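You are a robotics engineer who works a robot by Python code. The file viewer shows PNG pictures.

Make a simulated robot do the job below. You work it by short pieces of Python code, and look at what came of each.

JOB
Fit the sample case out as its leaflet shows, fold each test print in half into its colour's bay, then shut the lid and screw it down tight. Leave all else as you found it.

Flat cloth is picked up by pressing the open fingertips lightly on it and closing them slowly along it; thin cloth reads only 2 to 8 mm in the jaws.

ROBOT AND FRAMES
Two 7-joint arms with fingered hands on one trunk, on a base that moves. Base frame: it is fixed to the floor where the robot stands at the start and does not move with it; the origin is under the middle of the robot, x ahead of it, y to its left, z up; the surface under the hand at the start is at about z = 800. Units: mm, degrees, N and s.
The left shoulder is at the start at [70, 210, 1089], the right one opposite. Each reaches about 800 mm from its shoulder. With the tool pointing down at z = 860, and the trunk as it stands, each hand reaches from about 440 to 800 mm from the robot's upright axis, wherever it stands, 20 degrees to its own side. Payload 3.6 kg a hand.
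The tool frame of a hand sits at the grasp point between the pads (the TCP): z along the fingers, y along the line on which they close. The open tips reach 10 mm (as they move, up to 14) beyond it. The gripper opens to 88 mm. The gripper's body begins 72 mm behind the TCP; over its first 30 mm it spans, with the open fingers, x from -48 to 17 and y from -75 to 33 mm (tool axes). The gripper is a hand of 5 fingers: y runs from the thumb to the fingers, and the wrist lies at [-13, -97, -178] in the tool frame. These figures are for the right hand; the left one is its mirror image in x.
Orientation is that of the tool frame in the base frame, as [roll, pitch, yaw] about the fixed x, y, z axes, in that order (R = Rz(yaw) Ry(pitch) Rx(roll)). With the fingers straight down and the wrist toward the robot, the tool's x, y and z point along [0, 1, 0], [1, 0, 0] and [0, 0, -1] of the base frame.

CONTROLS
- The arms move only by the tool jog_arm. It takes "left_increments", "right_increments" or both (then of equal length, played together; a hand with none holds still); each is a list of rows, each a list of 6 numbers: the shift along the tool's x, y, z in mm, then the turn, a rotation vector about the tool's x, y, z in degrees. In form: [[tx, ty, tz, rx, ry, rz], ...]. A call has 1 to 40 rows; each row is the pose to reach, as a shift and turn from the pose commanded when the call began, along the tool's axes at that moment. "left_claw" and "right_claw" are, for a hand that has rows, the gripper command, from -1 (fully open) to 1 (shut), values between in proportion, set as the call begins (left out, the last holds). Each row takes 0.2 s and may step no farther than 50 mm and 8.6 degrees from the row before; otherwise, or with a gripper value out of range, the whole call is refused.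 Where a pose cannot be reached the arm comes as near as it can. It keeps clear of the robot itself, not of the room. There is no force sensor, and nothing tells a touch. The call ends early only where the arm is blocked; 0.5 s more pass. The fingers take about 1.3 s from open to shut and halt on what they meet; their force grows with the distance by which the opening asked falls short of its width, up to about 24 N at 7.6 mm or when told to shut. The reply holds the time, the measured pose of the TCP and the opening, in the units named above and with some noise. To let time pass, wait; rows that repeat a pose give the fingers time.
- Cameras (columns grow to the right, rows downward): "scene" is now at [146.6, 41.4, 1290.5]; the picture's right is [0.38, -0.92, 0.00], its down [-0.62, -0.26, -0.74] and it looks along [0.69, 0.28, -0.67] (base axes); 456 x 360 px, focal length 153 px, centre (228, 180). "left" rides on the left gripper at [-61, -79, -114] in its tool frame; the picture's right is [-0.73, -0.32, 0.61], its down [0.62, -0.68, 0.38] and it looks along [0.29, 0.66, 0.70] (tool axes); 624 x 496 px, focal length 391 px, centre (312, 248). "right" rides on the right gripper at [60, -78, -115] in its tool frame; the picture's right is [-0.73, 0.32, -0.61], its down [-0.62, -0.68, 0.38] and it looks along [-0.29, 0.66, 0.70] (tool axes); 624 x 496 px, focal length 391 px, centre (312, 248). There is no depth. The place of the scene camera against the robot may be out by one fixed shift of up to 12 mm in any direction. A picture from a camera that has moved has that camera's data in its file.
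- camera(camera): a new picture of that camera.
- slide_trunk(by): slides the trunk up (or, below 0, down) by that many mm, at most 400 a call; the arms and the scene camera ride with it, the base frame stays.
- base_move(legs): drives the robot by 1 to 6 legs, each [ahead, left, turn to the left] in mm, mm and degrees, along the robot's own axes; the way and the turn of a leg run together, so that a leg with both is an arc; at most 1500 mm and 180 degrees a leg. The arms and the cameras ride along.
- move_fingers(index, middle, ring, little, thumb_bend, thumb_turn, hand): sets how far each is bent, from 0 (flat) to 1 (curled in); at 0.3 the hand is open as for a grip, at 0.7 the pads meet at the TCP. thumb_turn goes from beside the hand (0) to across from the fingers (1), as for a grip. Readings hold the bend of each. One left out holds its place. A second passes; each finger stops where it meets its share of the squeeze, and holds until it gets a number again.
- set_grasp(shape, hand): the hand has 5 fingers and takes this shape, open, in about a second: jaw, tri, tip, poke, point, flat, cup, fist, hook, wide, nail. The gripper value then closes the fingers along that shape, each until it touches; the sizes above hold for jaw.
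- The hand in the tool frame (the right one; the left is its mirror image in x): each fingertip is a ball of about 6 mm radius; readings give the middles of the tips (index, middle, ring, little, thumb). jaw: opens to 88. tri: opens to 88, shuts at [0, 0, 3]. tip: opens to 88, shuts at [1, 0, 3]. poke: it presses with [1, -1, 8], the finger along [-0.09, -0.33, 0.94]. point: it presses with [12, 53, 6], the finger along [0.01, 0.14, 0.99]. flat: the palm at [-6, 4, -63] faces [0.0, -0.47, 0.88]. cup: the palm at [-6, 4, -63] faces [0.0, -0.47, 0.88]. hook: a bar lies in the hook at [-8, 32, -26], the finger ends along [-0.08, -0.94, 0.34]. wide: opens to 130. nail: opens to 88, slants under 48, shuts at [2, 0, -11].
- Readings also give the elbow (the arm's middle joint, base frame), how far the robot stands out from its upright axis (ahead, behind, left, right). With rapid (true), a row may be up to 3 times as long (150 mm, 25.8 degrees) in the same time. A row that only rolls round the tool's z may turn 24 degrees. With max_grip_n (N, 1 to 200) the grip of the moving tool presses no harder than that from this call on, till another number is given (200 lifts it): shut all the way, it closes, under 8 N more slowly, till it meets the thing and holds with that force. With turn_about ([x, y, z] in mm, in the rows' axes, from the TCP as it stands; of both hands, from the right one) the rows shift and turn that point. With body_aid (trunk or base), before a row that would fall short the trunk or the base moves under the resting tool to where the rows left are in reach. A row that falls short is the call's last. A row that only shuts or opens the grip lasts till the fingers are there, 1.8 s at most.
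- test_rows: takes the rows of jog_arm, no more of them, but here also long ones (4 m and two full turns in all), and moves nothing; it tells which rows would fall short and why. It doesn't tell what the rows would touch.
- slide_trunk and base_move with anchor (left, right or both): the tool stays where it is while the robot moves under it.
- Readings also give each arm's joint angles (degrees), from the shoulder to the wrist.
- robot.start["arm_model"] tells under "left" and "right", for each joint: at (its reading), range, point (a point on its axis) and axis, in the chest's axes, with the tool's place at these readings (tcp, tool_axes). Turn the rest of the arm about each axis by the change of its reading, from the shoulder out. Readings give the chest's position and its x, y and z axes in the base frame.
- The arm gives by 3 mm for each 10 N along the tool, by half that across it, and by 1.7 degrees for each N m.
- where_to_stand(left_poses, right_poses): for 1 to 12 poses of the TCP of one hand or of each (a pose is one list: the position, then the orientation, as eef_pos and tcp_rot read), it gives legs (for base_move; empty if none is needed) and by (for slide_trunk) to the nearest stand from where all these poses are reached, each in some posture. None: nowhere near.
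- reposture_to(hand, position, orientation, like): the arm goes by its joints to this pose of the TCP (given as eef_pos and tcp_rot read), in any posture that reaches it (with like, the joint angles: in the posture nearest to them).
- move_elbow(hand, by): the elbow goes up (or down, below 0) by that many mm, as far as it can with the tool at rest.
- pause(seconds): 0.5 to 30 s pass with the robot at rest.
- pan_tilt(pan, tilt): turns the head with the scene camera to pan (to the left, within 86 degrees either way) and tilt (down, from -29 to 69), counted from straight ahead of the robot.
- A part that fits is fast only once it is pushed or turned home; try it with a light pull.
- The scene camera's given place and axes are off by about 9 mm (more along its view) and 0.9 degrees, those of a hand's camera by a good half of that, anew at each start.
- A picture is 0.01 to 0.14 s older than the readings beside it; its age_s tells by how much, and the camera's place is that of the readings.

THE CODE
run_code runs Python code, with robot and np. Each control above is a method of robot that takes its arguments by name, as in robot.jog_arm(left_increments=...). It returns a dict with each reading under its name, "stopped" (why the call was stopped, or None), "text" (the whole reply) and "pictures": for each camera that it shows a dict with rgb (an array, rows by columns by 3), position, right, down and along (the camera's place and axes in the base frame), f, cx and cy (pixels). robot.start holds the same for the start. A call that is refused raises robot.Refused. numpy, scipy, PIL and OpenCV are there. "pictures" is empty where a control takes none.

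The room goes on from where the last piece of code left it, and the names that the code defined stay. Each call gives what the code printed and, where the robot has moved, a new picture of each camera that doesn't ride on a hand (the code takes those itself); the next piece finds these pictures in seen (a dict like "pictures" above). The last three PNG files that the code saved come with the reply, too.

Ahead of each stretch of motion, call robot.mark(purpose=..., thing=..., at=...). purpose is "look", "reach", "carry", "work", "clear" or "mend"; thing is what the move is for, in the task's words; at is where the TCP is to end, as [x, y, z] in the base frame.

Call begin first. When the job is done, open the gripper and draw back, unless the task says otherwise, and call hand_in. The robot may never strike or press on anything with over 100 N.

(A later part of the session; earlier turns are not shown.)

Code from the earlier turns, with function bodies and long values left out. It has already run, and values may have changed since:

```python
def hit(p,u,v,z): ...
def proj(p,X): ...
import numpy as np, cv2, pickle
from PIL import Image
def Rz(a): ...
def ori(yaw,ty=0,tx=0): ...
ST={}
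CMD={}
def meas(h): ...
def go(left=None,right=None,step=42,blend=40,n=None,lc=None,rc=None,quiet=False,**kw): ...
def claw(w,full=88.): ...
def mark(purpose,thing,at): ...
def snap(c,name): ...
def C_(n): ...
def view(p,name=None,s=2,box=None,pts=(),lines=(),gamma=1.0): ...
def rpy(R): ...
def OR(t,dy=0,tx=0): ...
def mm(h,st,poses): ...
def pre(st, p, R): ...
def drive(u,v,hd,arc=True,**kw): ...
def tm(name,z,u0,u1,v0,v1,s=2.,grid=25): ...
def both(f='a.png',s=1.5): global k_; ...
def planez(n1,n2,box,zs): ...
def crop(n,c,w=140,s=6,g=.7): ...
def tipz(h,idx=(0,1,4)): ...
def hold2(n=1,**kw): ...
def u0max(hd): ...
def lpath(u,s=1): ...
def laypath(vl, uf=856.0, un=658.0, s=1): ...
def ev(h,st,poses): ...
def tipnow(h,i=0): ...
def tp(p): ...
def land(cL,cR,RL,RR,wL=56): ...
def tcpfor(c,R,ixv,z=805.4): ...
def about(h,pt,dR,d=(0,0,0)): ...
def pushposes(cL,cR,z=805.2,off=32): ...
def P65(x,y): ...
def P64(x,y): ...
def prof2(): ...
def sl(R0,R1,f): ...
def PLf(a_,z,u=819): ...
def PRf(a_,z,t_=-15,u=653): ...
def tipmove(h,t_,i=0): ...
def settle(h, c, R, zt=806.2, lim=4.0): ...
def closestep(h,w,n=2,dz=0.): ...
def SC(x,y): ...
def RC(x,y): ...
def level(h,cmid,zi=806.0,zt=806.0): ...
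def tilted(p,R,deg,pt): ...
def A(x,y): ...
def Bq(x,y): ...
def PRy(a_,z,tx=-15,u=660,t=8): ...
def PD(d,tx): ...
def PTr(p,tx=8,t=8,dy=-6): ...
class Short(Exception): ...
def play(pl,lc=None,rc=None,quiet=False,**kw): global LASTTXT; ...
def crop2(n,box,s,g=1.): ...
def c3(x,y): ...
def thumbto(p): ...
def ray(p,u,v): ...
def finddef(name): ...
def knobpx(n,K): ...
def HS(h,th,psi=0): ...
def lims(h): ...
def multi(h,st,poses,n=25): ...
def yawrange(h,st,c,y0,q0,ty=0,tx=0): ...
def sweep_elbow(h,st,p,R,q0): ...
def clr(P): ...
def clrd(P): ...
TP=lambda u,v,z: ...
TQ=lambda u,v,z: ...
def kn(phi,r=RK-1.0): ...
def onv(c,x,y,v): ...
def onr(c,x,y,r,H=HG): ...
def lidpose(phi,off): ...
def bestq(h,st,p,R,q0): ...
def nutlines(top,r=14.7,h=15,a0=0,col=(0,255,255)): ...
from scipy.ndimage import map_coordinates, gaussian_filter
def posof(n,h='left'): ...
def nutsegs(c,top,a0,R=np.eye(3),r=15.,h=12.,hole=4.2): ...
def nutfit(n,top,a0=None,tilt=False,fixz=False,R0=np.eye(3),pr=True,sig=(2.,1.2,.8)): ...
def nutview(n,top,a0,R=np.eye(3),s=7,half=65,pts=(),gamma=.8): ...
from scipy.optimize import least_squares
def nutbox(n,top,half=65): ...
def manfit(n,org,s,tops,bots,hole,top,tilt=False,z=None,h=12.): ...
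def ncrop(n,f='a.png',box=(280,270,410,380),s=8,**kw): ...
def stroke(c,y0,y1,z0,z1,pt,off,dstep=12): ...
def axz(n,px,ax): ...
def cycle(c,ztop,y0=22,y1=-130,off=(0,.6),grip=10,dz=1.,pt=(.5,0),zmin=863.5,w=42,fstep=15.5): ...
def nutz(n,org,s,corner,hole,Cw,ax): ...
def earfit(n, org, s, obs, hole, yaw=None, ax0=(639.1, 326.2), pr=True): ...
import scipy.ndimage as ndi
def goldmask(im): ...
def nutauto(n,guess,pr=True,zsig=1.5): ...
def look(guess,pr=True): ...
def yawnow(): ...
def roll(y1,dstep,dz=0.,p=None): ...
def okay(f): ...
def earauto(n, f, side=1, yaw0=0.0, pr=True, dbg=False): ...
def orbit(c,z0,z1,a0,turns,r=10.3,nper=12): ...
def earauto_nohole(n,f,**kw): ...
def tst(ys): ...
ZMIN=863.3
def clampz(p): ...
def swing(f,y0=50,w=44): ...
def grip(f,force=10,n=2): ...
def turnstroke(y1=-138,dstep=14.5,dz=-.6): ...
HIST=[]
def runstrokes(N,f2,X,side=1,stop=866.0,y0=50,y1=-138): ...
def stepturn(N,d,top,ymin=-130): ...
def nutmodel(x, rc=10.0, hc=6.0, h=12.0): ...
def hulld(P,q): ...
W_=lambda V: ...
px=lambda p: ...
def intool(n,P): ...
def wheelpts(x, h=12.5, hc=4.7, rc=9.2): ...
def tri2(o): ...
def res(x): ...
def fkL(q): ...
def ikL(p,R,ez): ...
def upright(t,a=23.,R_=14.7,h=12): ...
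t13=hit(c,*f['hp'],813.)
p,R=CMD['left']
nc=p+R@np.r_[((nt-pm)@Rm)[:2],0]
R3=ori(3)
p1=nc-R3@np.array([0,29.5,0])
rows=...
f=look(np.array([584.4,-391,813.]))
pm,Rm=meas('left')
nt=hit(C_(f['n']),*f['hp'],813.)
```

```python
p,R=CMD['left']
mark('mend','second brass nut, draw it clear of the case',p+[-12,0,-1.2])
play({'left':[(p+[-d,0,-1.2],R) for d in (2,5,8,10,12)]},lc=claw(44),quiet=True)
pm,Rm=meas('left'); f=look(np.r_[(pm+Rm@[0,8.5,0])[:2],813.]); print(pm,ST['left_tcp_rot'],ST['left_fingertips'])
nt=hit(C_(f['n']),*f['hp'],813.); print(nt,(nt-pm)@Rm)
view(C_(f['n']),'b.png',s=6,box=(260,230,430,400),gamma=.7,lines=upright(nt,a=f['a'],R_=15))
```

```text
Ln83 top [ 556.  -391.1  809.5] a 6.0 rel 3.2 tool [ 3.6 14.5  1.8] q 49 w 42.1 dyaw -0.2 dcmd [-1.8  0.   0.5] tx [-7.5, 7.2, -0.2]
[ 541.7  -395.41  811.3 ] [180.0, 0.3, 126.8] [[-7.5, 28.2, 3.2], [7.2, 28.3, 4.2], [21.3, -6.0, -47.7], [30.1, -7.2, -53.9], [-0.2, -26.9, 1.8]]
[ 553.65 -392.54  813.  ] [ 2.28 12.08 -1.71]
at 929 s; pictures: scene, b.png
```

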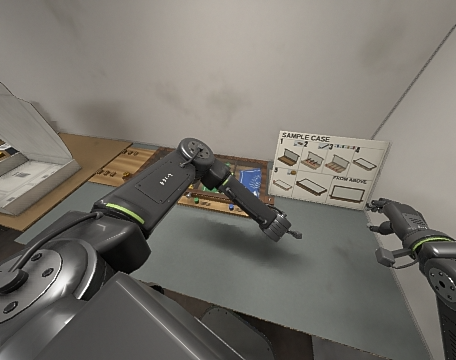

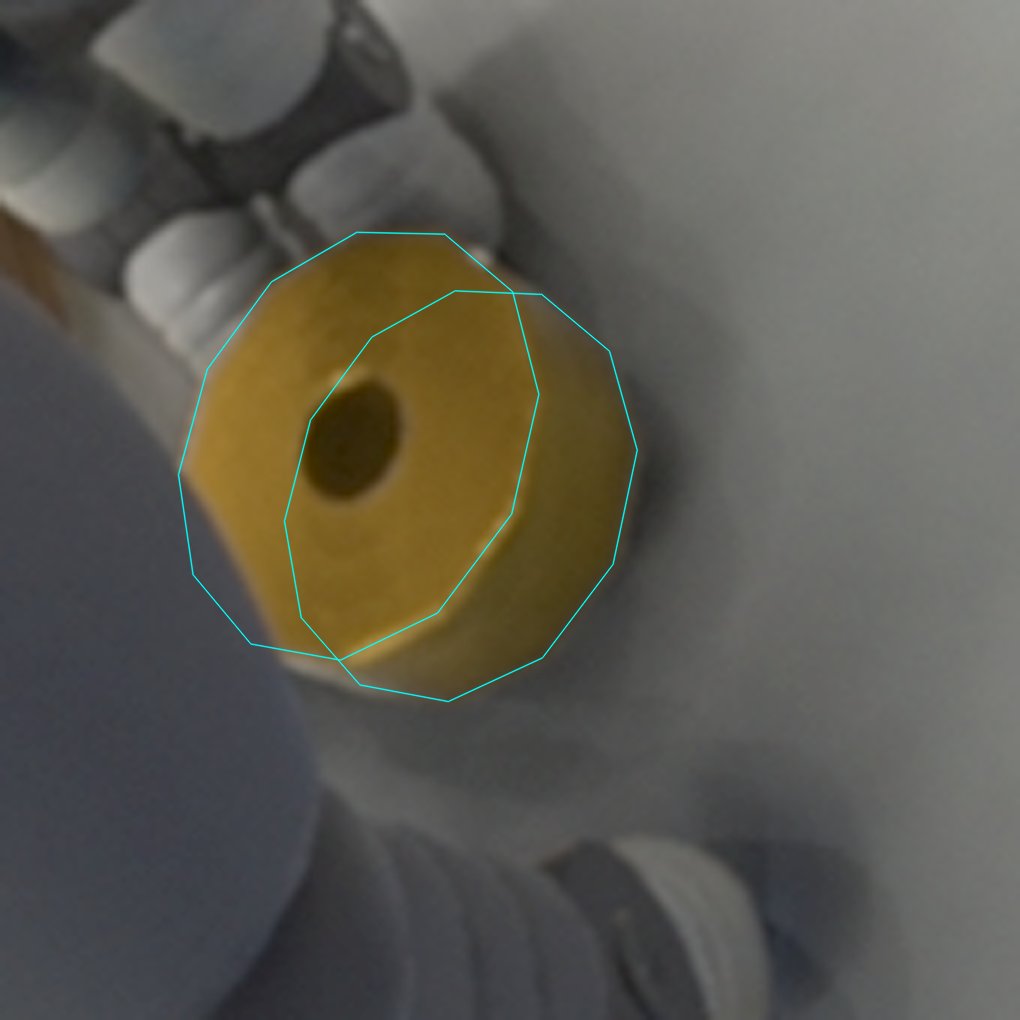

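```python
p,R=CMD['left']; p1=p+R@np.array([1.0,7.5,0])
mark('reach','second brass nut',p1)
play({'left':[(p+(p1-p)*.6,R)]+[(p1,R)]*4},lc=1,max_grip_n=8,quiet=True)
pm,Rm=meas('left'); f=look(np.r_[(pm+Rm@[1.5,1,0])[:2],813.]); print(pm,ST['left_tcp_rot'],ST['left_fingertips'])
nt=hit(C_(f['n']),*f['hp'],813.); print(nt,(nt-pm)@Rm)
ncrop(f['n'],f='b.png',box=(280,270,410,390),s=8,lines=upright(nt,a=f['a'],R_=15))
```

```text
Ln84 top [ 549.5 -391.1  811.2] a 8.5 rel 5.7 tool [ 0.6  1.1 -1.2] q 40 w 23.0 dyaw -0.2 dcmd [-2.4  2.3 -0.8] tx [-7.8, 7.0, 0.3]
[ 548.48 -391.79  810.  ] [180.0, 0.3, 126.8] [[-7.8, 16.6, 3.3], [7.0, 15.2, 3.5], [20.1, -6.2, -49.1], [30.2, -7.5, -54.4], [0.3, -18.5, 2.1]]
[ 548.46 -391.81  813.  ] [-0.03 -0.02 -3.  ]
at 930 s; pictures: scene, b.png
```

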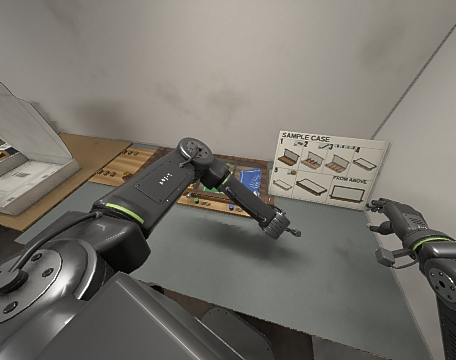

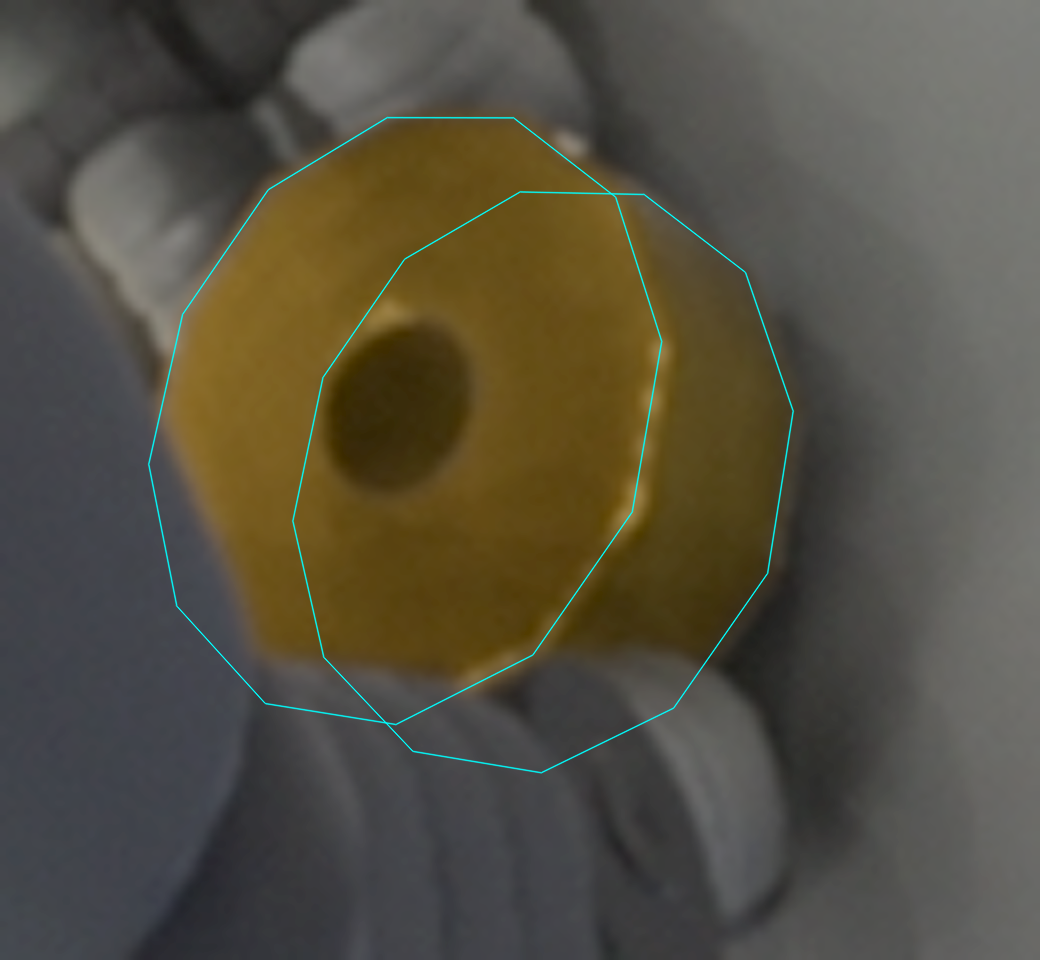

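```python
G84=dict(f); ZG=CMD['left'][0][2]; print('grasp cmd z',ZG)
ims=[]
for n,box in (('Ln73',(235,400,295,450)),('Ln75',(170,392,230,442)),('Ln76',(235,160,295,210)),('Ln81',(185,140,245,190))):
    ims.append(np.array(view(C_(n),None,s=9,box=box,gamma=.8)))
Image.fromarray(np.vstack([np.hstack(ims[:2]),np.hstack(ims[2:])])).save('m.png')
view(C_('Ln75'),'a.png',s=1,gamma=.8)
```

```text
grasp cmd z 810.8
at 930 s; pictures: m.png, a.png
```

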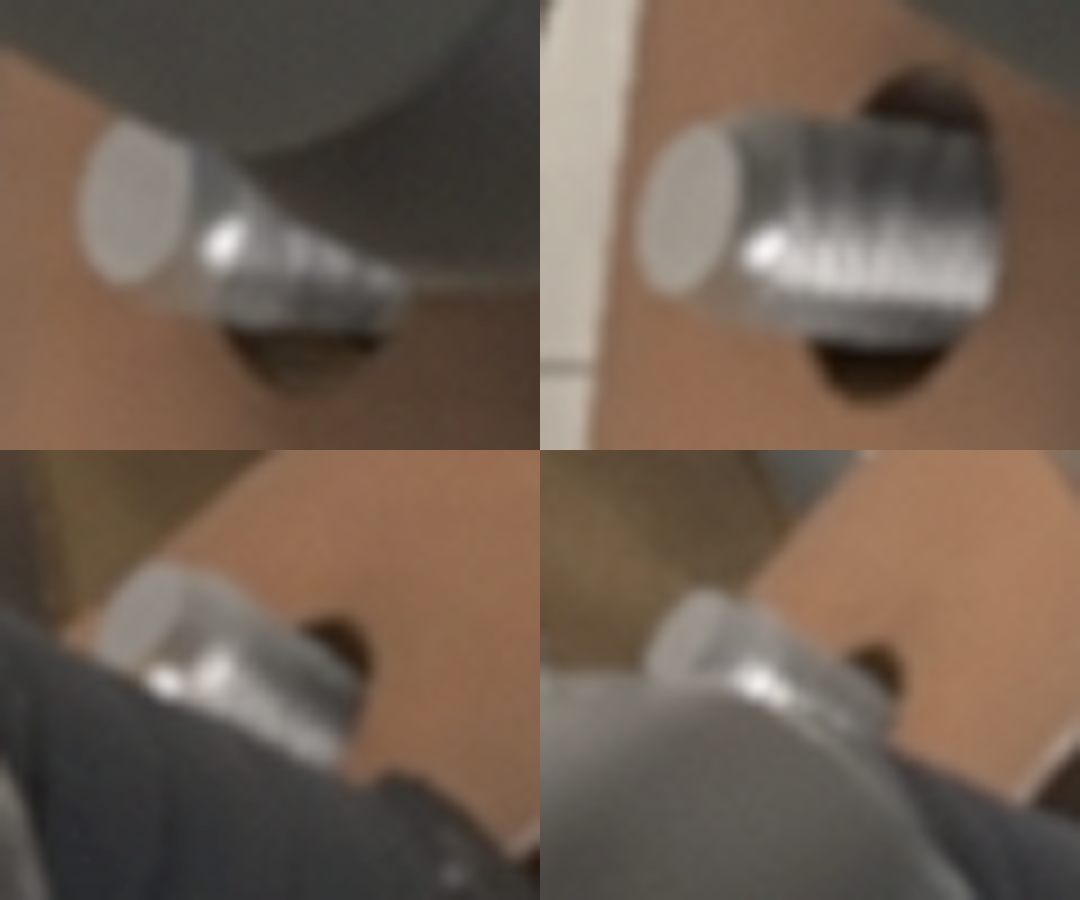

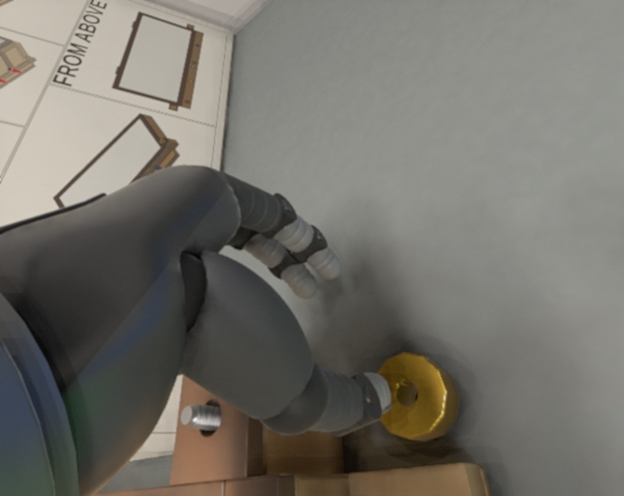

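```python
S={'Ln73':(235+135/9,400+200/9),'Ln75':(170+149/9,392+209/9),'Ln76':(235+143/9,160+166/9),'Ln81':(185+147/9,140+192/9)}
Nn={'Ln75':(300+537/5,310+422/5),'Ln76':(280+549/7,270+366/7)}
s2=tri2([(k,S[k]) for k in ('Ln75','Ln76')]); n2=tri2(list(Nn.items())); print('stud',s2,'nut',n2,'dz',s2[2]-n2[2])
print('stud 73/81',tri2([(k,S[k]) for k in ('Ln73','Ln81')]),'all',tri2(list(S.items())))
for k in ('Ln75','Ln76'): print(k,proj(C_(k),s2)-S[k],proj(C_(k),n2)-Nn[k])
# let the second camera's place float: the two points then fix all but the scale
def res(x):
    o=[]
    for k,d in (('Ln75',np.zeros(3)),('Ln76',x[6:9])):
        o+=list(proj(C_(k),x[:3]-d)-S[k])+list(proj(C_(k),x[3:6]-d)-Nn[k])
    return np.r_[o,x[6:9]/1.5*.4]
r=least_squares(res,np.r_[s2,n2,0,0,0]); print(np.round(r.x,1),'dz',r.x[2]-r.x[5],np.round(r.fun,1))
J=r.jac; Cv=np.linalg.inv(J.T@J)*.4**2; print('sd dz',np.sqrt(Cv[2,2]+Cv[5,5]-2*Cv[2,5]))
# ear hole centre in Ln75
eh=(170+362/9,392+236/9); c=C_('Ln75')
zs=np.arange(845,858,.25); e=[np.linalg.norm(hit(c,*eh,z)[:2]-r.x[:2]) for z in zs]; print('ear top',zs[np.argmin(e)],min(e))
```

```text
stud [ 639.7  -383.76  864.69] nut [ 580.23 -387.82  811.48] dz 53.21004350329929
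stud 73/81 [ 638.01 -384.95  866.41] all [ 638.79 -384.42  865.6 ]
Ln75 [1.43 0.14] [1.94 0.11]
Ln76 [-0.64 -0.91] [-0.58 -1.51]
[ 640.7 -384.   864.6  581.  -388.   811.5    1.4   -0.2    0.3] dz 53.05862903492687 [-0.  -0.   0.1 -0.   0.   0.  -0.  -0.1  0.4 -0.1  0.1]
sd dz 0.9269343278510535
ear top 854.0 0.17461329559544098
at 930 s; pictures: none, as the robot has not moved
```

```python
p,R=CMD['left']; sR=np.array([639.8,-384.,864.6])
tgt=np.r_[(sR-R@np.array([.7,1.2,0])+[1.5,-2,0])[:2],900]
mark('carry','second brass nut onto the right stud',[639,-385,873])
go(left=[(p+[0,0,45],R),(np.array([590,-389,900.]),R),(tgt,R)],step=22,blend=25,quiet=True)
pm,Rm=meas('left'); f=look(pm+Rm@[.7,1.2,-1]); print(pm,ST['left_tcp_rot'],ST['left_joint angles'],ST['left_fingertips'],'hole px',f['hp'],'was',G84['hp'])
ncrop(f['n'],f='a.png',box=(280,270,420,390),s=8,pts=[sR,f['top']])
```

```text
Ln85 top [ 640.6 -383.4  900.1] a 7.1 rel 4.3 tool [0.8 2.2 0. ] q 40 w 22.1 dyaw -0.2 dcmd [-1.6  2.5  0.1] tx [-7.8, 7.0, 0.3]
[ 638.5  -384.23  900.1 ] [179.9, 0.2, 126.8] [96.0, 23.9, -120.4, 95.1, 52.4, -66.7, 107.0] [[-7.8, 16.6, 3.3], [7.0, 15.2, 3.5], [21.2, -4.1, -54.5], [30.5, -3.5, -59.0], [0.3, -18.5, 2.1]] hole px [330.31 319.83] was [328.92 320.77]
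at 932 s; pictures: scene, a.png
```

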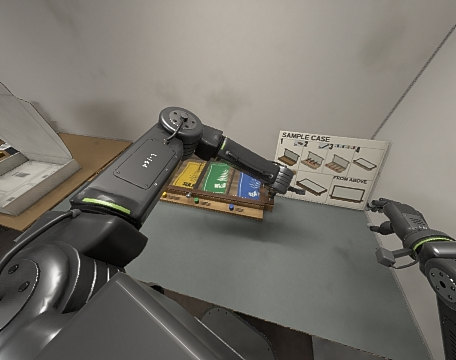

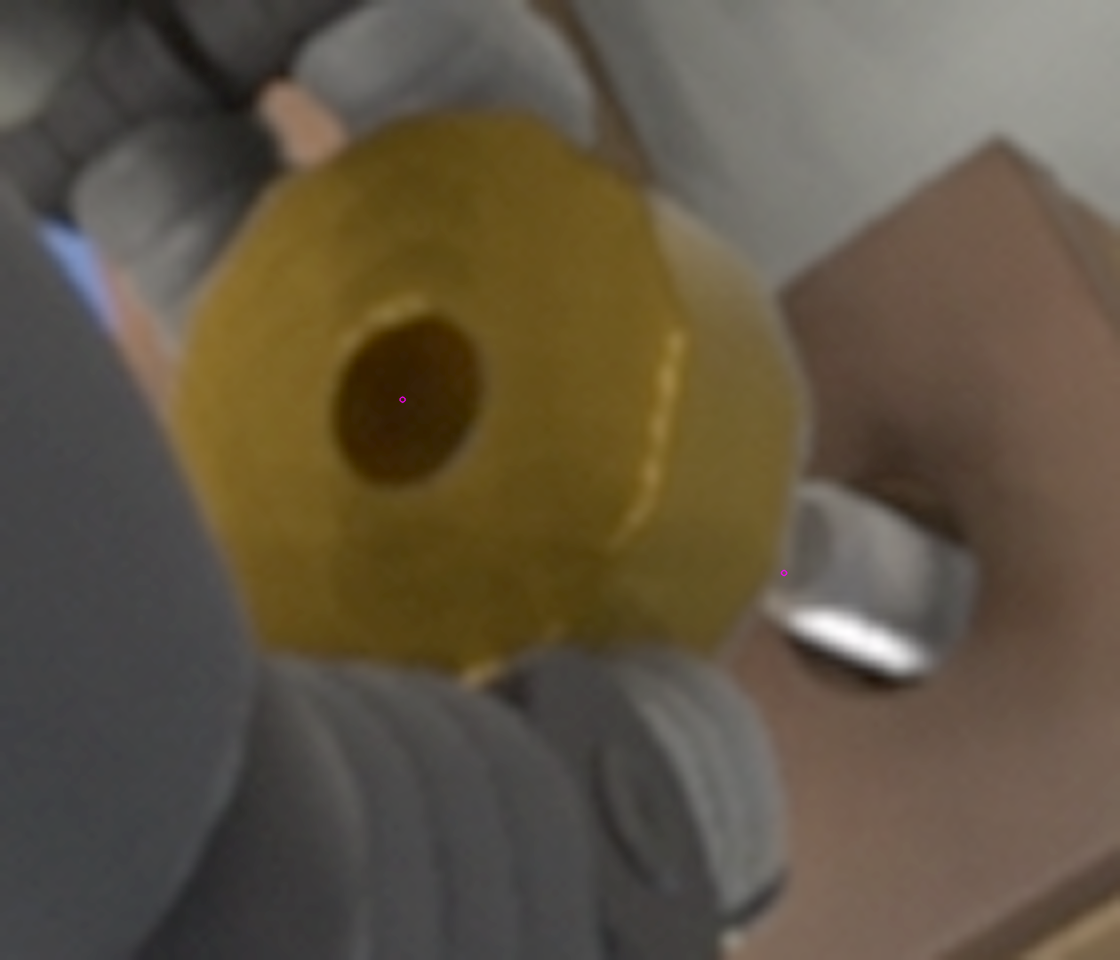

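```python
n='Ln85'; c=C_(n); pm,Rm=posof(n); org=np.array([280,270]); s=8; px=lambda p:np.array(p,float)/s+org
for zt in (-1.5,-.5,.5):
    a=intool(n,hit(c,*px((409,401)),pm[2]-zt)); print('nut',np.round(a,1))
b=intool(n,hit(c,*px((789,549)),864.6)); print('stud',np.round(b,1))
cn=hit(c,*px((1001,133)),854); print('corner',cn,'axis by corner',np.round(intool(n,cn+[-20,20,0]),1))
F=np.array(ST['left_fingertips'])[[0,1,4]]
print('circum',least_squares(lambda x:np.linalg.norm(F[:,:2]-x[:2],axis=1)-x[2],[0,0,20]).x)
# the first nut, just before it went on (Ln6), measured the same way
for nn,hp_,sp in (('Ln6',(175/4+280,220/4+270),(385/4+280,315/4+270)),):
    pm6,_=posof(nn); print(nn,np.round(intool(nn,hit(C_(nn),*hp_,pm6[2]+.5)),1),np.round(intool(nn,hit(C_(nn),*sp,864.6)),1))
view(c,'a.png',s=1.7,gamma=.8)
```

```text
nut [-0.3  0.8 -1.5]
nut [ 0.2  1.5 -0.5]
nut [0.7 2.2 0.5]
stud [-0.6  2.3 35.5]
corner [ 661.36 -404.61  854.  ] axis by corner [-0.4  2.8 46.1]
circum [-1.95 -0.54 18.11]
Ln6 [ 2.   1.7 -0.5] [ 0.8 -0.9 35.6]
at 932 s; pictures: a.png
```

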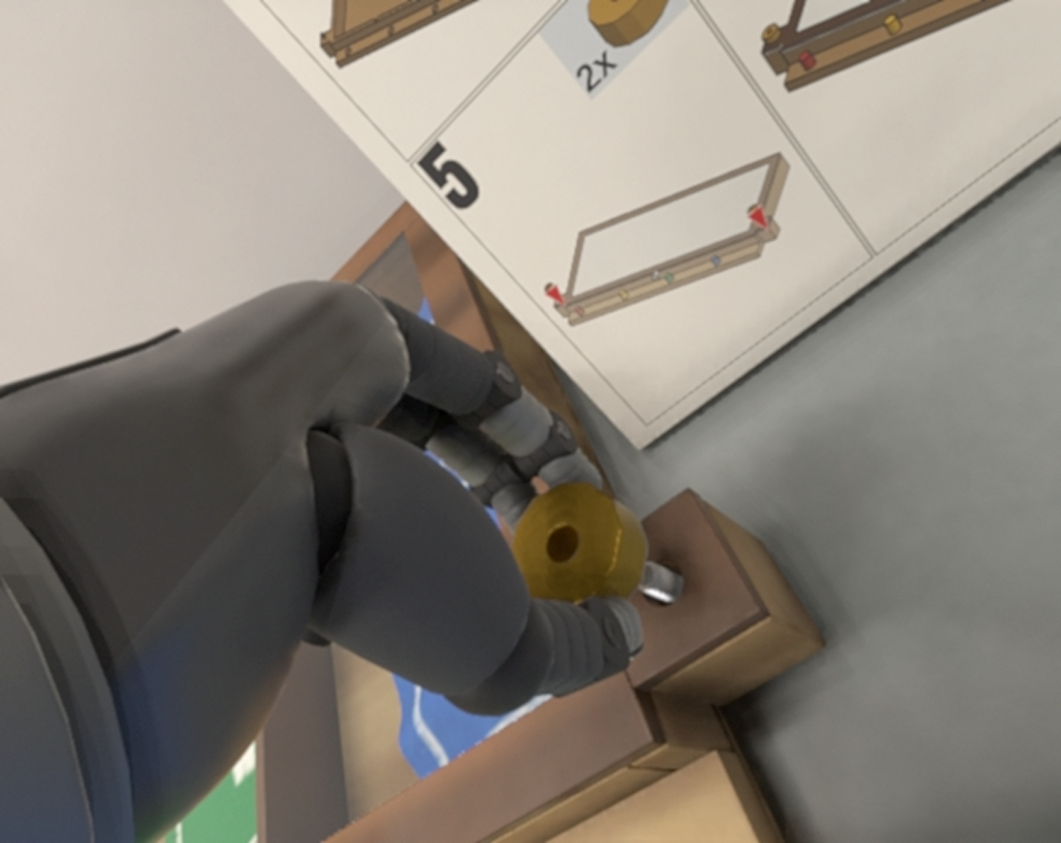

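```python
p,R=CMD['left']; p1=p+R@np.array([-.8,.8,0])
play({'left':[(np.r_[p1[:2],z],R) for z in (895,889,884.5,882.3)]},quiet=True)
def chk(show_=True):
    pm,Rm=meas('left'); f=look(pm+Rm@[.5,1.5,-.5]); print('      tcp',np.round(pm,1),ST['left_tcp_rot'],'hole',np.round(f['hp'],1),'tips',[ST['left_fingertips'][i] for i in (0,1,4)])
    if show_: ncrop(f['n'],f='a.png',box=(280,260,450,420),s=6.5)
    return f
f=chk()
```

```text
Ln86 top [ 640.9 -385.4  883.1] a 6.3 rel 3.5 tool [-0.1  1.5 -0.6] q 38 w 22.1 dyaw -0.2 dcmd [-1.5  2.2  0.2] tx [-7.8, 7.0, 0.3]
      tcp [ 639.4 -385.3  882.5] [179.9, 0.1, 126.8] hole [330. 320.] tips [[-7.8, 16.6, 3.3], [7.0, 15.2, 3.5], [0.3, -18.5, 2.1]]
at 934 s; pictures: scene, a.png
```

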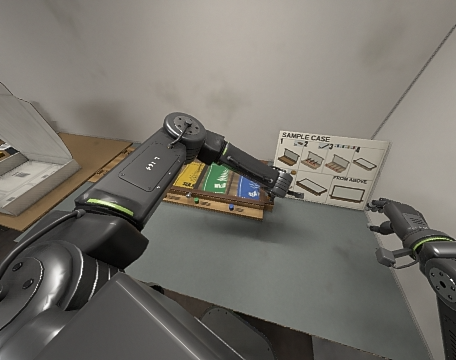

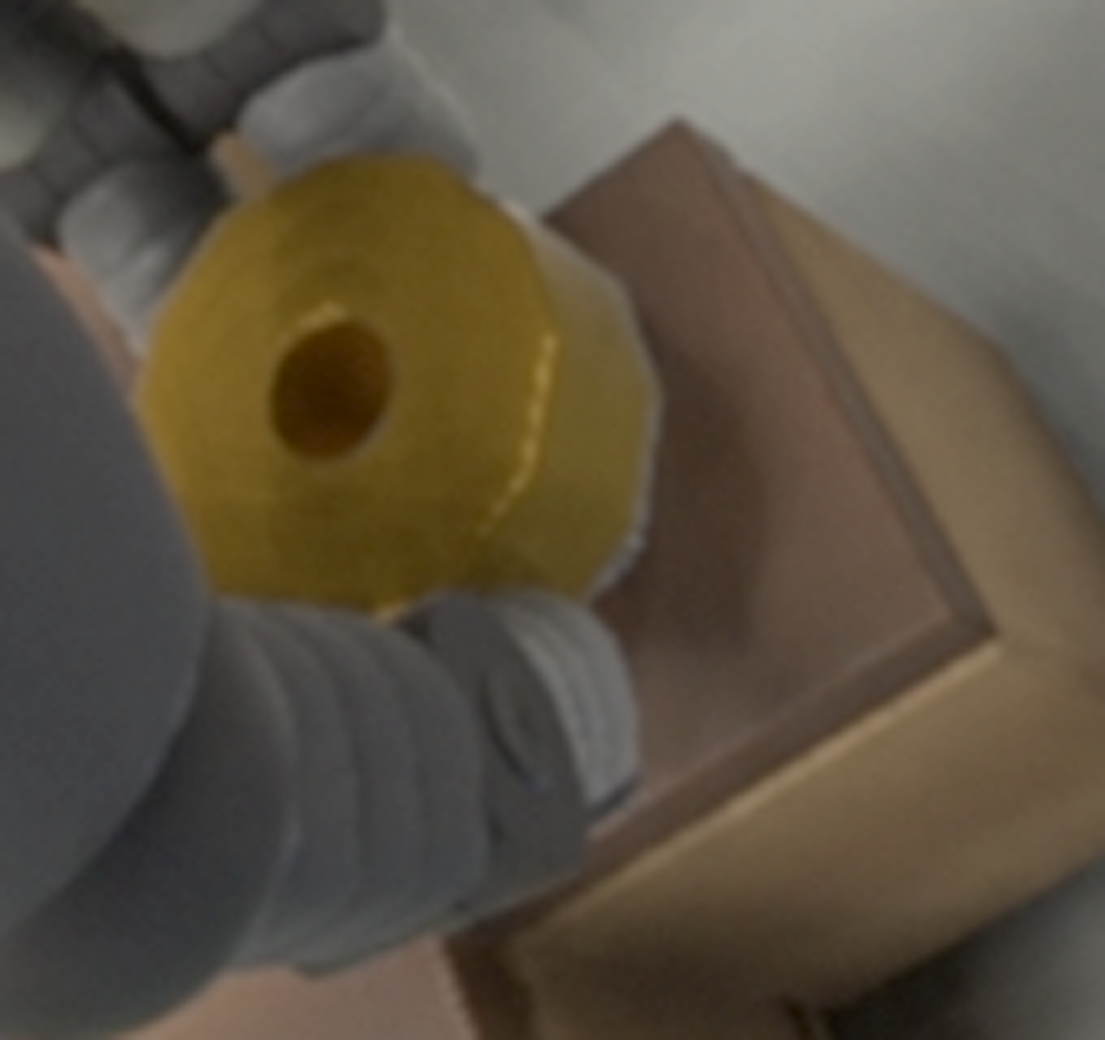

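```python
def axcorner(n,p,org=(280,260),s=6.5):
    cn=hit(C_(n),*(np.array(p)/s+org),854); return np.round(intool(n,cn+[-20,20,0])-[.2,.5,0],1)
print('axis in tool',axcorner('Ln86',(680,116)),'nut (0.2,1.5)')
```

```text
axis in tool [ 0.6  1.5 28.5] nut (0.2,1.5)
at 934 s; pictures: none, as the robot has not moved
```

```python
h0=f['hp'].copy(); p,R=CMD['left']; p1=p+R@np.array([.3,0,0]); ims=[]
for z0,z1 in ((880.3,878.5),(877.3,876.2),(875.2,874.2)):
    play({'left':[(np.r_[p1[:2],z],R) for z in (z0,z1)]},quiet=True)
    f=chk(False); ims.append(np.array(ncrop(f['n'],f=None,box=(280,260,430,410),s=4)))
    if np.linalg.norm(f['hp']-h0)>2.5 or not okay(f): print('shifted',f['hp']-h0); break
Image.fromarray(np.hstack(ims)).save('a.png')
```

```text
Ln87 top [ 641.3 -384.9  878. ] a 6.1 rel 3.3 tool [-0.1  0.7  0.9] q 40 w 22.1 dyaw -0.2 dcmd [-0.3  2.4  0.4] tx [-7.8, 7.0, 0.3]
      tcp [ 640.6 -384.8  878.9] [180.0, 0.1, 126.8] hole [330.2 320. ] tips [[-7.8, 16.6, 3.3], [7.0, 15.2, 3.5], [0.3, -18.5, 2.1]]
    Ln88 top [ 642.7 -385.7  877.2] a 5.5 rel 2.7 tool [ 0.1  2.7 -0. ] q 40 w 22.0 dyaw -0.2 dcmd [-1.   1.3  1. ] tx [-7.8, 7.0, 0.3]
      tcp [ 640.  -386.   877.2] [179.9, 0.1, 126.8] hole [330.1 319.5] tips [[-7.8, 16.6, 3.3], [7.0, 15.2, 3.5], [0.3, -18.5, 2.1]]
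    Ln89 top [ 643.  -385.   876.4] a 7.3 rel 4.5 tool [ 0.3  2.  -1. ] q 38 w 22.0 dyaw -0.2 dcmd [-0.   1.8  1.2] tx [-7.8, 7.6, 0.3]
      tcp [ 641.  -385.4  875.4] [180.0, 0.0, 126.8] hole [329.8 319.4] tips [[-7.8, 16.6, 3.3], [7.6, 15.7, 2.8], [0.3, -18.5, 2.1]]
at 936 s; pictures: scene, a.png
```

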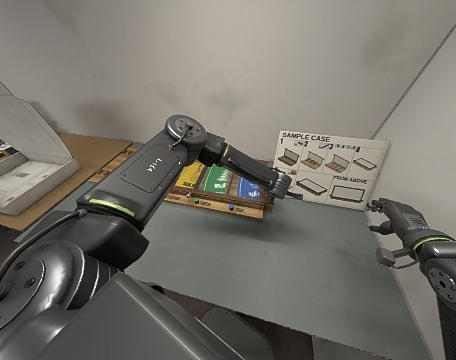

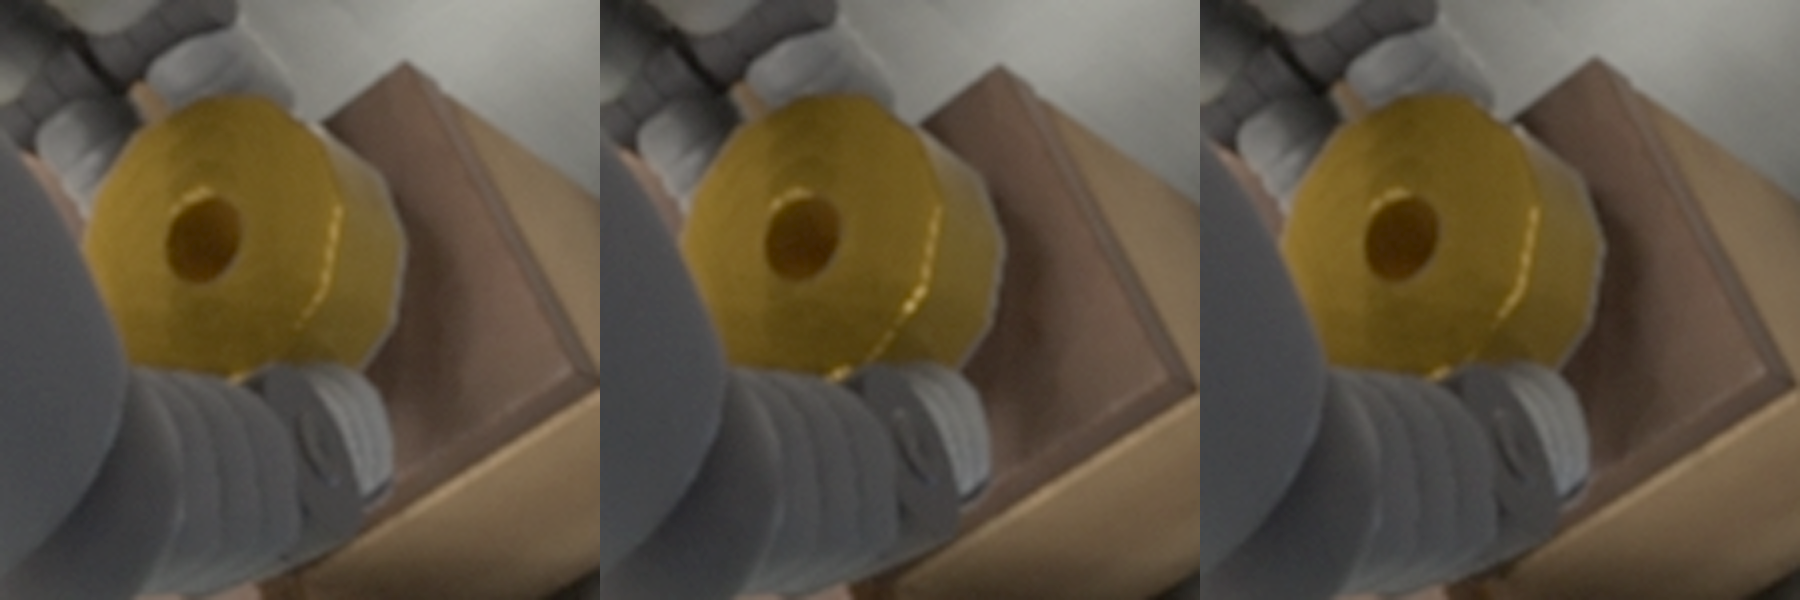

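```python
p,R=CMD['left']; pt=np.array([.3,1.2,0]); cc=p+R@pt
mark('work','second brass nut, start its thread',[640,-385,873])
rows=[(np.r_[p[:2],873.2],R)]+stroke(cc,3,-117,873.2,872.4,pt,(0,0),dstep=8)
play({'left':rows},quiet=True)
f=chk(False); ncrop(f['n'],f='a.png',box=(260,240,480,440),s=5)
X=earauto(f['n'],f,side=-1)
```

```text
Ln90 top [ 642.6 -386.8  874.1] a 14.4 rel 11.7 tool [ 3.1 -0.1  0.2] q 42 w 20.9 dyaw -0.3 dcmd [-2.7  0.2  1.9] tx [-8.1, 9.7, 1.2]
      tcp [ 639.7 -385.4  874.3] [179.5, -0.5, 6.7] hole [327.5 319.7] tips [[-8.1, 17.3, 4.0], [9.7, 16.3, 2.6], [1.2, -17.8, 1.5]]
Ln90 axis [ 642.4 -386.9] dz -0.1 yaw 0.2 TOP 873.99 a 10.5 inl 17 25
at 940 s; pictures: scene, a.png
```

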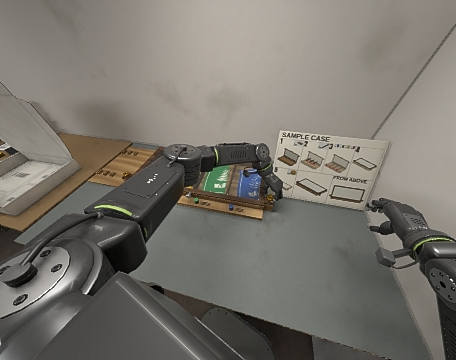

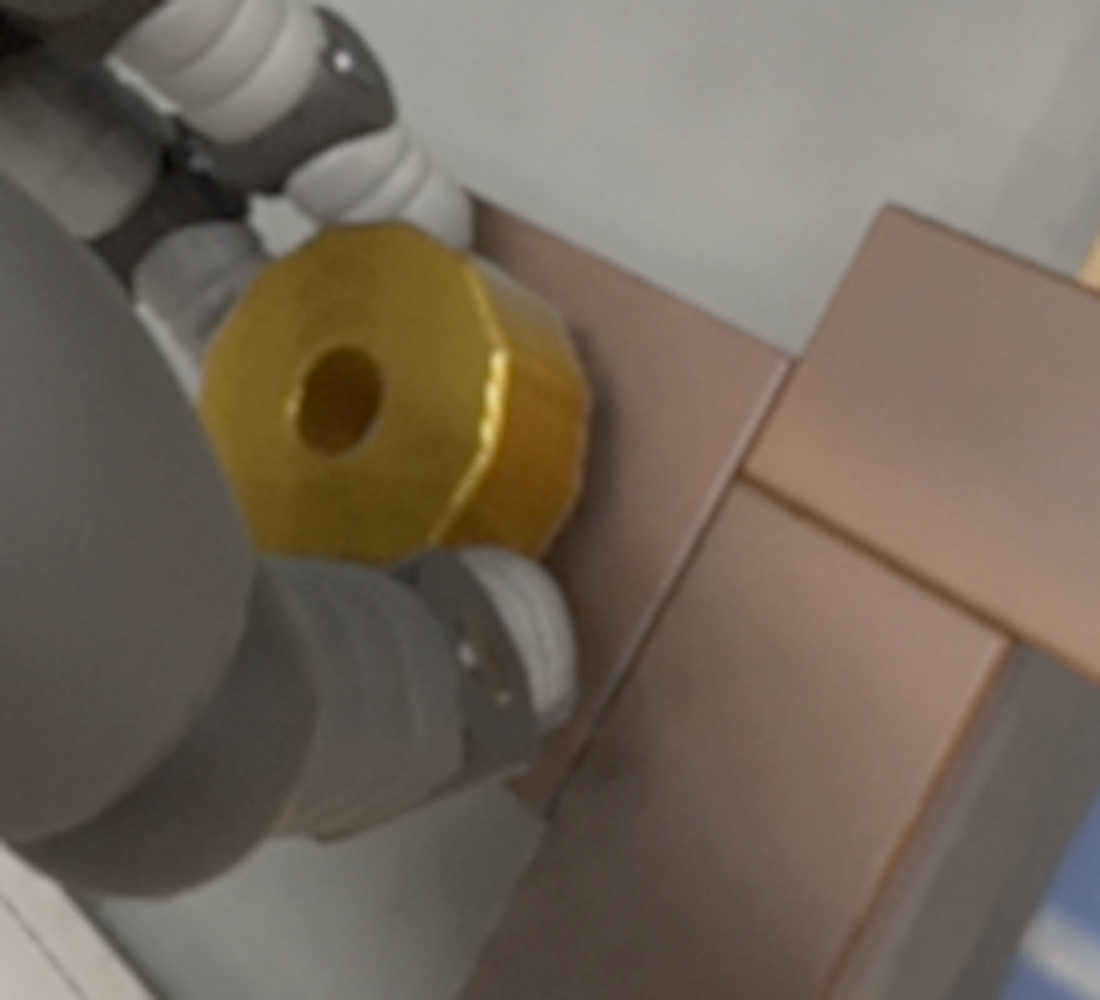

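```python
HIST2=[(f['n'],X.copy())]
p,R=CMD['left']; pz=p.copy()
play({'left':[(p+[0,0,3],R),(p+[0,0,5.5],R)]},quiet=True)
g=chk(False); Xg=earauto(g['n'],g,side=-1)
Image.fromarray(np.hstack([np.array(ncrop(k,f=None,box=(280,260,450,420),s=5)) for k in (f['n'],g['n'])])).save('a.png')
```

```text
Ln91 top [ 642.4 -386.2  874.1] a 14.0 rel 11.4 tool [2.3 0.6 1.4] q 44 w 20.4 dyaw -0.4 dcmd [-1.8  1.1 -2.4] tx [-8.1, 9.0, 1.2]
      tcp [ 640.6 -384.5  875.5] [179.7, -0.3, 6.6] hole [330.3 321.1] tips [[-8.1, 17.3, 4.0], [9.0, 16.6, 3.5], [1.2, -17.8, 1.5]]
Ln91 axis [ 642.2 -386.3] dz -0.0 yaw -0.0 TOP 874.00 a 11.0 inl 20 29
at 940 s; pictures: scene, a.png
```

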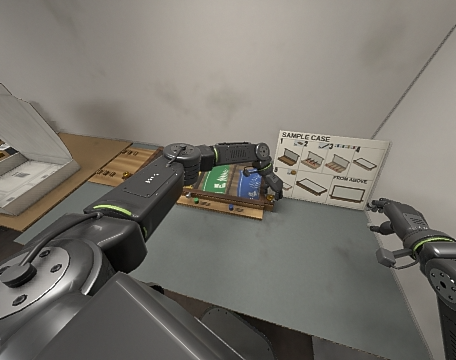

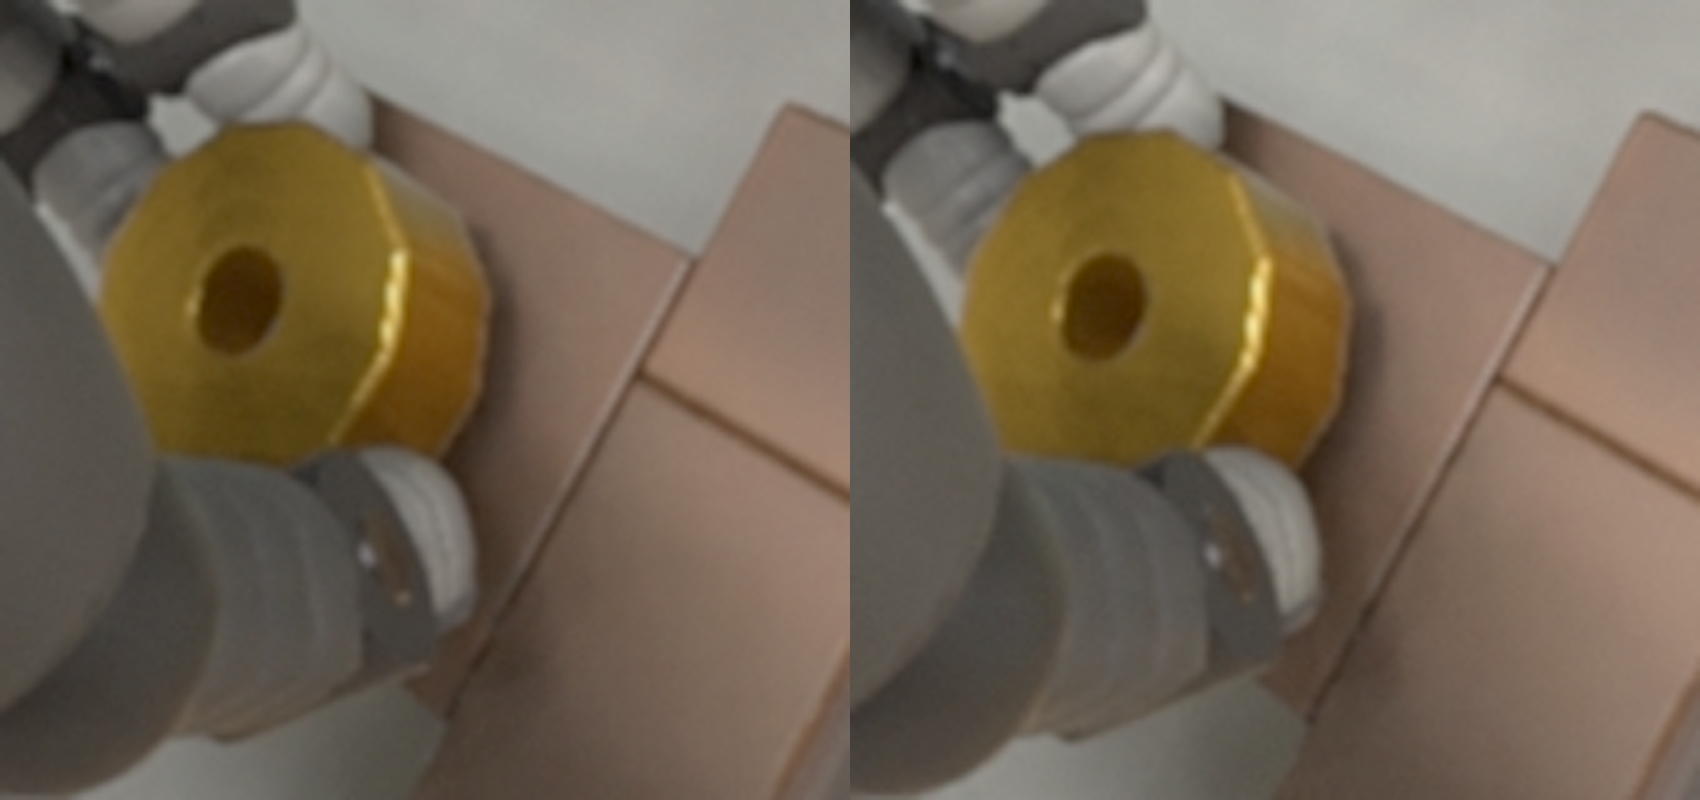

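```python
print('ZMIN',ZMIN,[(n,np.round(x[4],1)) for n,x in HIST])
ZMIN=867.; WANT=np.array([.8,.8,-2.5])
def swing2(f,y0=15,w=44,dz=0.):
    p,R=CMD['left']; p2=clampz(p+R@(f['tool']-WANT)*[.7,.7,.5]+[0,0,dz])
    play({'left':[(p2,R)]*2+roll(y0,21.2,p=p2)},lc=claw(w),quiet=True)
def regrip(f,top,dz=0.,y0=15,force=8):
    swing2(f,y0,dz=dz); f0=look(top)
    assert f0 is not None and np.abs(f0['tool'][:2]-WANT[:2]).max()<6, f0
    grip(f0,force=force,n=4); f1=look(top); assert okay(f1), f1
    return f1
mark('work','second brass nut, screw it down',[640,-385,871.5])
top=np.array([641.5,-385.5,874.5])
f1=regrip(g,top,dz=-3.)
turnstroke(-118,dstep=14.8,dz=-.6)
f2=look(top-[0,0,.6]); X=earauto(f2['n'],f2,side=-1); HIST2.append((f2['n'],X.copy())); print(CMD['left'][0],ST['left_tcp_rot'])
Image.fromarray(np.hstack([np.array(ncrop(k,f=None,box=(280,260,450,420),s=5)) for k in (f1['n'],f2['n'])])).save('a.png')
```

```text
ZMIN 863.3 [('Ln41', np.float64(871.6))]
    Ln92 top [ 641.3 -382.9  872.2] a 9.8 rel 24.7 tool [ 2.3 -0.3  1.7] q 45 w 43.5 dyaw 0.1 dcmd [-1.3  1.1  1. ] tx [-7.4, 6.9, 0.0]
    Ln93 top [ 643.3 -383.1  872.3] a 12.4 rel 27.3 tool [-0.5 -0.  -0.3] q 47 w 24.2 dyaw 0.1 dcmd [0.8 2.7 0.8] tx [-7.2, 6.6, -0.4]
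    Ln94 top [ 642.2 -386.8  872.8] a 29.3 rel 27.4 tool [ 1.7  0.6 -0.2] q 44 w 22.2 dyaw -0.1 dcmd [-1.4 -0.2  2. ] tx [-6.7, 7.9, 1.2]
Ln94 axis [ 642.2 -386.9] dz -0.9 yaw 0.4 TOP 873.68 a 29.3 inl 19 21
[ 642.44 -385.26  870.64] [179.7, -0.6, 5.9]
at 947 s; pictures: scene, a.png
```

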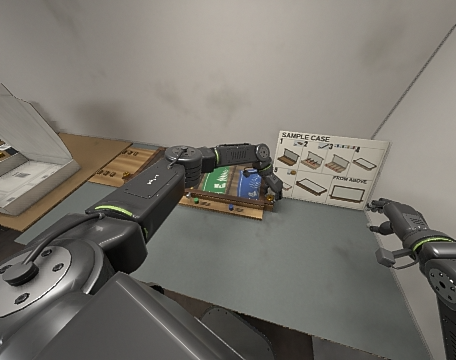

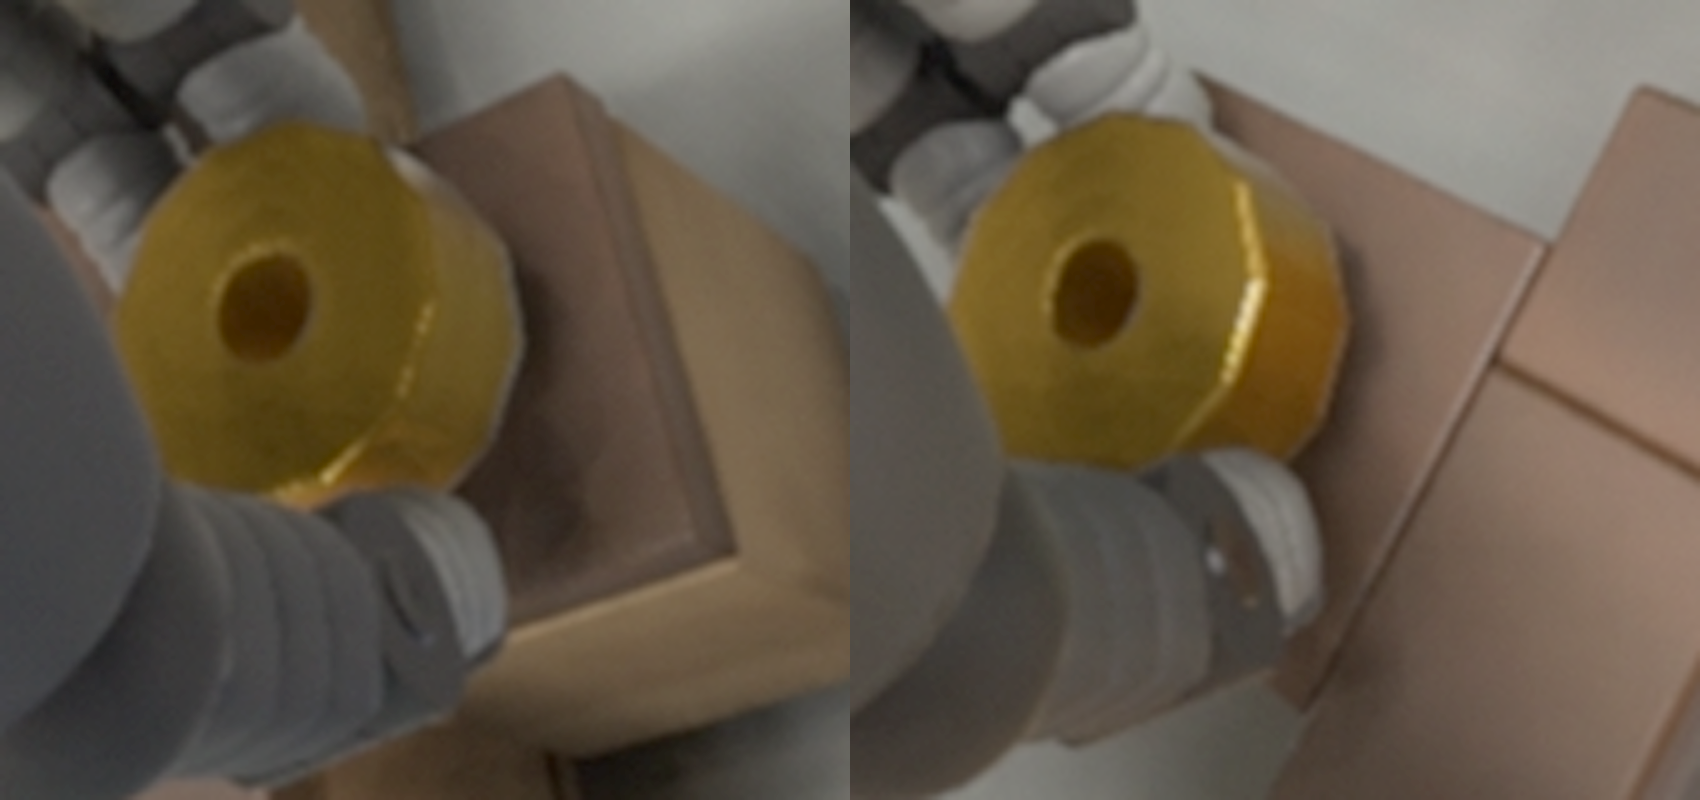

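```python
def topfit(n,f,yaw0=0.,dbg=False):
    # nut top over the ear from the ear's edges and the hole alone
    c=C_(n); im=c['rgb'].astype(float); G=gaussian_filter(goldmask(c['rgb']),1.5); sm=[gaussian_filter(im[...,k],.7) for k in range(3)]
    grey=ndi.binary_dilation((im.max(2)-im.min(2))/(im.max(2)+5)<.13,iterations=2)
    E=np.array([((-20,-20,854),(-20,20,854)),((-20,20,854),(20,20,854)),((-30,20,854),(-20,20,854)),((-30,20,854),(-30,60,854))],float); fr_=np.linspace(.1,.9,20)[:,None,None]
    def edges(X):
        R=Rz(X[2]); A=proj(c,E[:2,0]@R.T+[X[0],X[1],0]); Bq=proj(c,E[:2,1]@R.T+[X[0],X[1],0]); d=Bq-A; N=np.c_[-d[:,1],d[:,0]]/np.linalg.norm(d,axis=1)[:,None]
        return (A+fr_*d).reshape(-1,2),np.tile(N,(20,1))
    X=np.array([f['top'][0],f['top'][1],yaw0])
    for rad in (6,3,2):
        P,N=edges(X); ss=np.arange(-rad,rad+.01,.25); Q=P[:,None]+ss[None,:,None]*N[:,None]-.5; co=[Q[...,1],Q[...,0]]
        lum=map_coordinates(sm[1],co,order=1)
        g=np.abs(np.gradient(lum,axis=1))*4
        isj=np.tile([False,True],20); g[isj]=np.clip(lum[isj]-np.median(lum[isj],axis=1,keepdims=True),0,None)
        gm=g.max(1); ok=(gm>4)&(map_coordinates(G,co,order=1).max(1)<.98)
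        w=np.clip(g-.6*gm[:,None],0,None); EP=P+((w*ss).sum(1)/(w.sum(1)+1e-9))[:,None]*N
        def res(X): P,N=edges(X); return np.r_[((EP-P)*N).sum(1)[ok],(X[2]-yaw0)*.5]
        r=least_squares(res,X,loss='cauchy',f_scale=.4); X=r.x
    zs=np.arange(864,882,.02); e=np.linalg.norm(proj(c,np.c_[zs*0+X[0],zs*0+X[1],zs])-f['hp'],axis=1); k=e.argmin()
    print(n,'axis',np.round(X,1),'top over ear %.2f'%(zs[k]-854),'miss %.1f px'%e[k],'inl',int((np.abs(r.fun)<.5).sum()))
    return zs[k]-854
for n,ff in (('Ln91',g),('Ln94',f2)): topfit(n,ff)
f1=regrip(f2,top-[0,0,1])
turnstroke(-118,dstep=14.8,dz=-.6)
f2=look(top-[0,0,1.5]); X=earauto(f2['n'],f2,side=-1); HIST2.append((f2['n'],X.copy())); topfit(f2['n'],f2); print(CMD['left'][0],ST['left_tcp_rot'])
Image.fromarray(np.hstack([np.array(ncrop(k,f=None,box=(280,260,450,420),s=5)) for k in (f1['n'],f2['n'])])).save('a.png')
```

```text
Ln91 axis [ 641.9 -386.2    1. ] top over ear 20.72 miss 0.3 px inl 28
Ln94 axis [ 642.  -386.3    0.8] top over ear 19.98 miss 0.0 px inl 32
    Ln95 top [ 642.3 -384.6  873.3] a 28.1 rel 13.2 tool [-0.3 -0.6 -1.6] q 36 w 44.0 dyaw -0.1 dcmd [-0.2  1.3  2.2] tx [-7.2, 8.1, 0.2]
    Ln96 top [ 643.9 -383.6  871.5] a 29.3 rel 14.4 tool [-0.4  2.5 -2.2] q 42 w 22.5 dyaw -0.1 dcmd [-0.8  2.7  0.2] tx [-6.5, 6.9, 0.7]
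    Ln97 top [ 642.4 -386.9  872.1] a 14.9 rel 12.9 tool [ 1.9  1.6 -3.4] q 45 w 21.0 dyaw -0.0 dcmd [-0.8  1.8  0.2] tx [-7.6, 6.6, 0.6]
Ln97 axis [ 642.3 -386.6] dz -0.6 yaw 0.5 TOP 873.07 a 13.8 inl 19 31
Ln97 axis [ 642.  -386.2    0.7] top over ear 19.38 miss 0.2 px inl 33
[ 642.28 -386.47  868.53] [179.7, -0.4, 6.0]
at 953 s; pictures: scene, a.png
```

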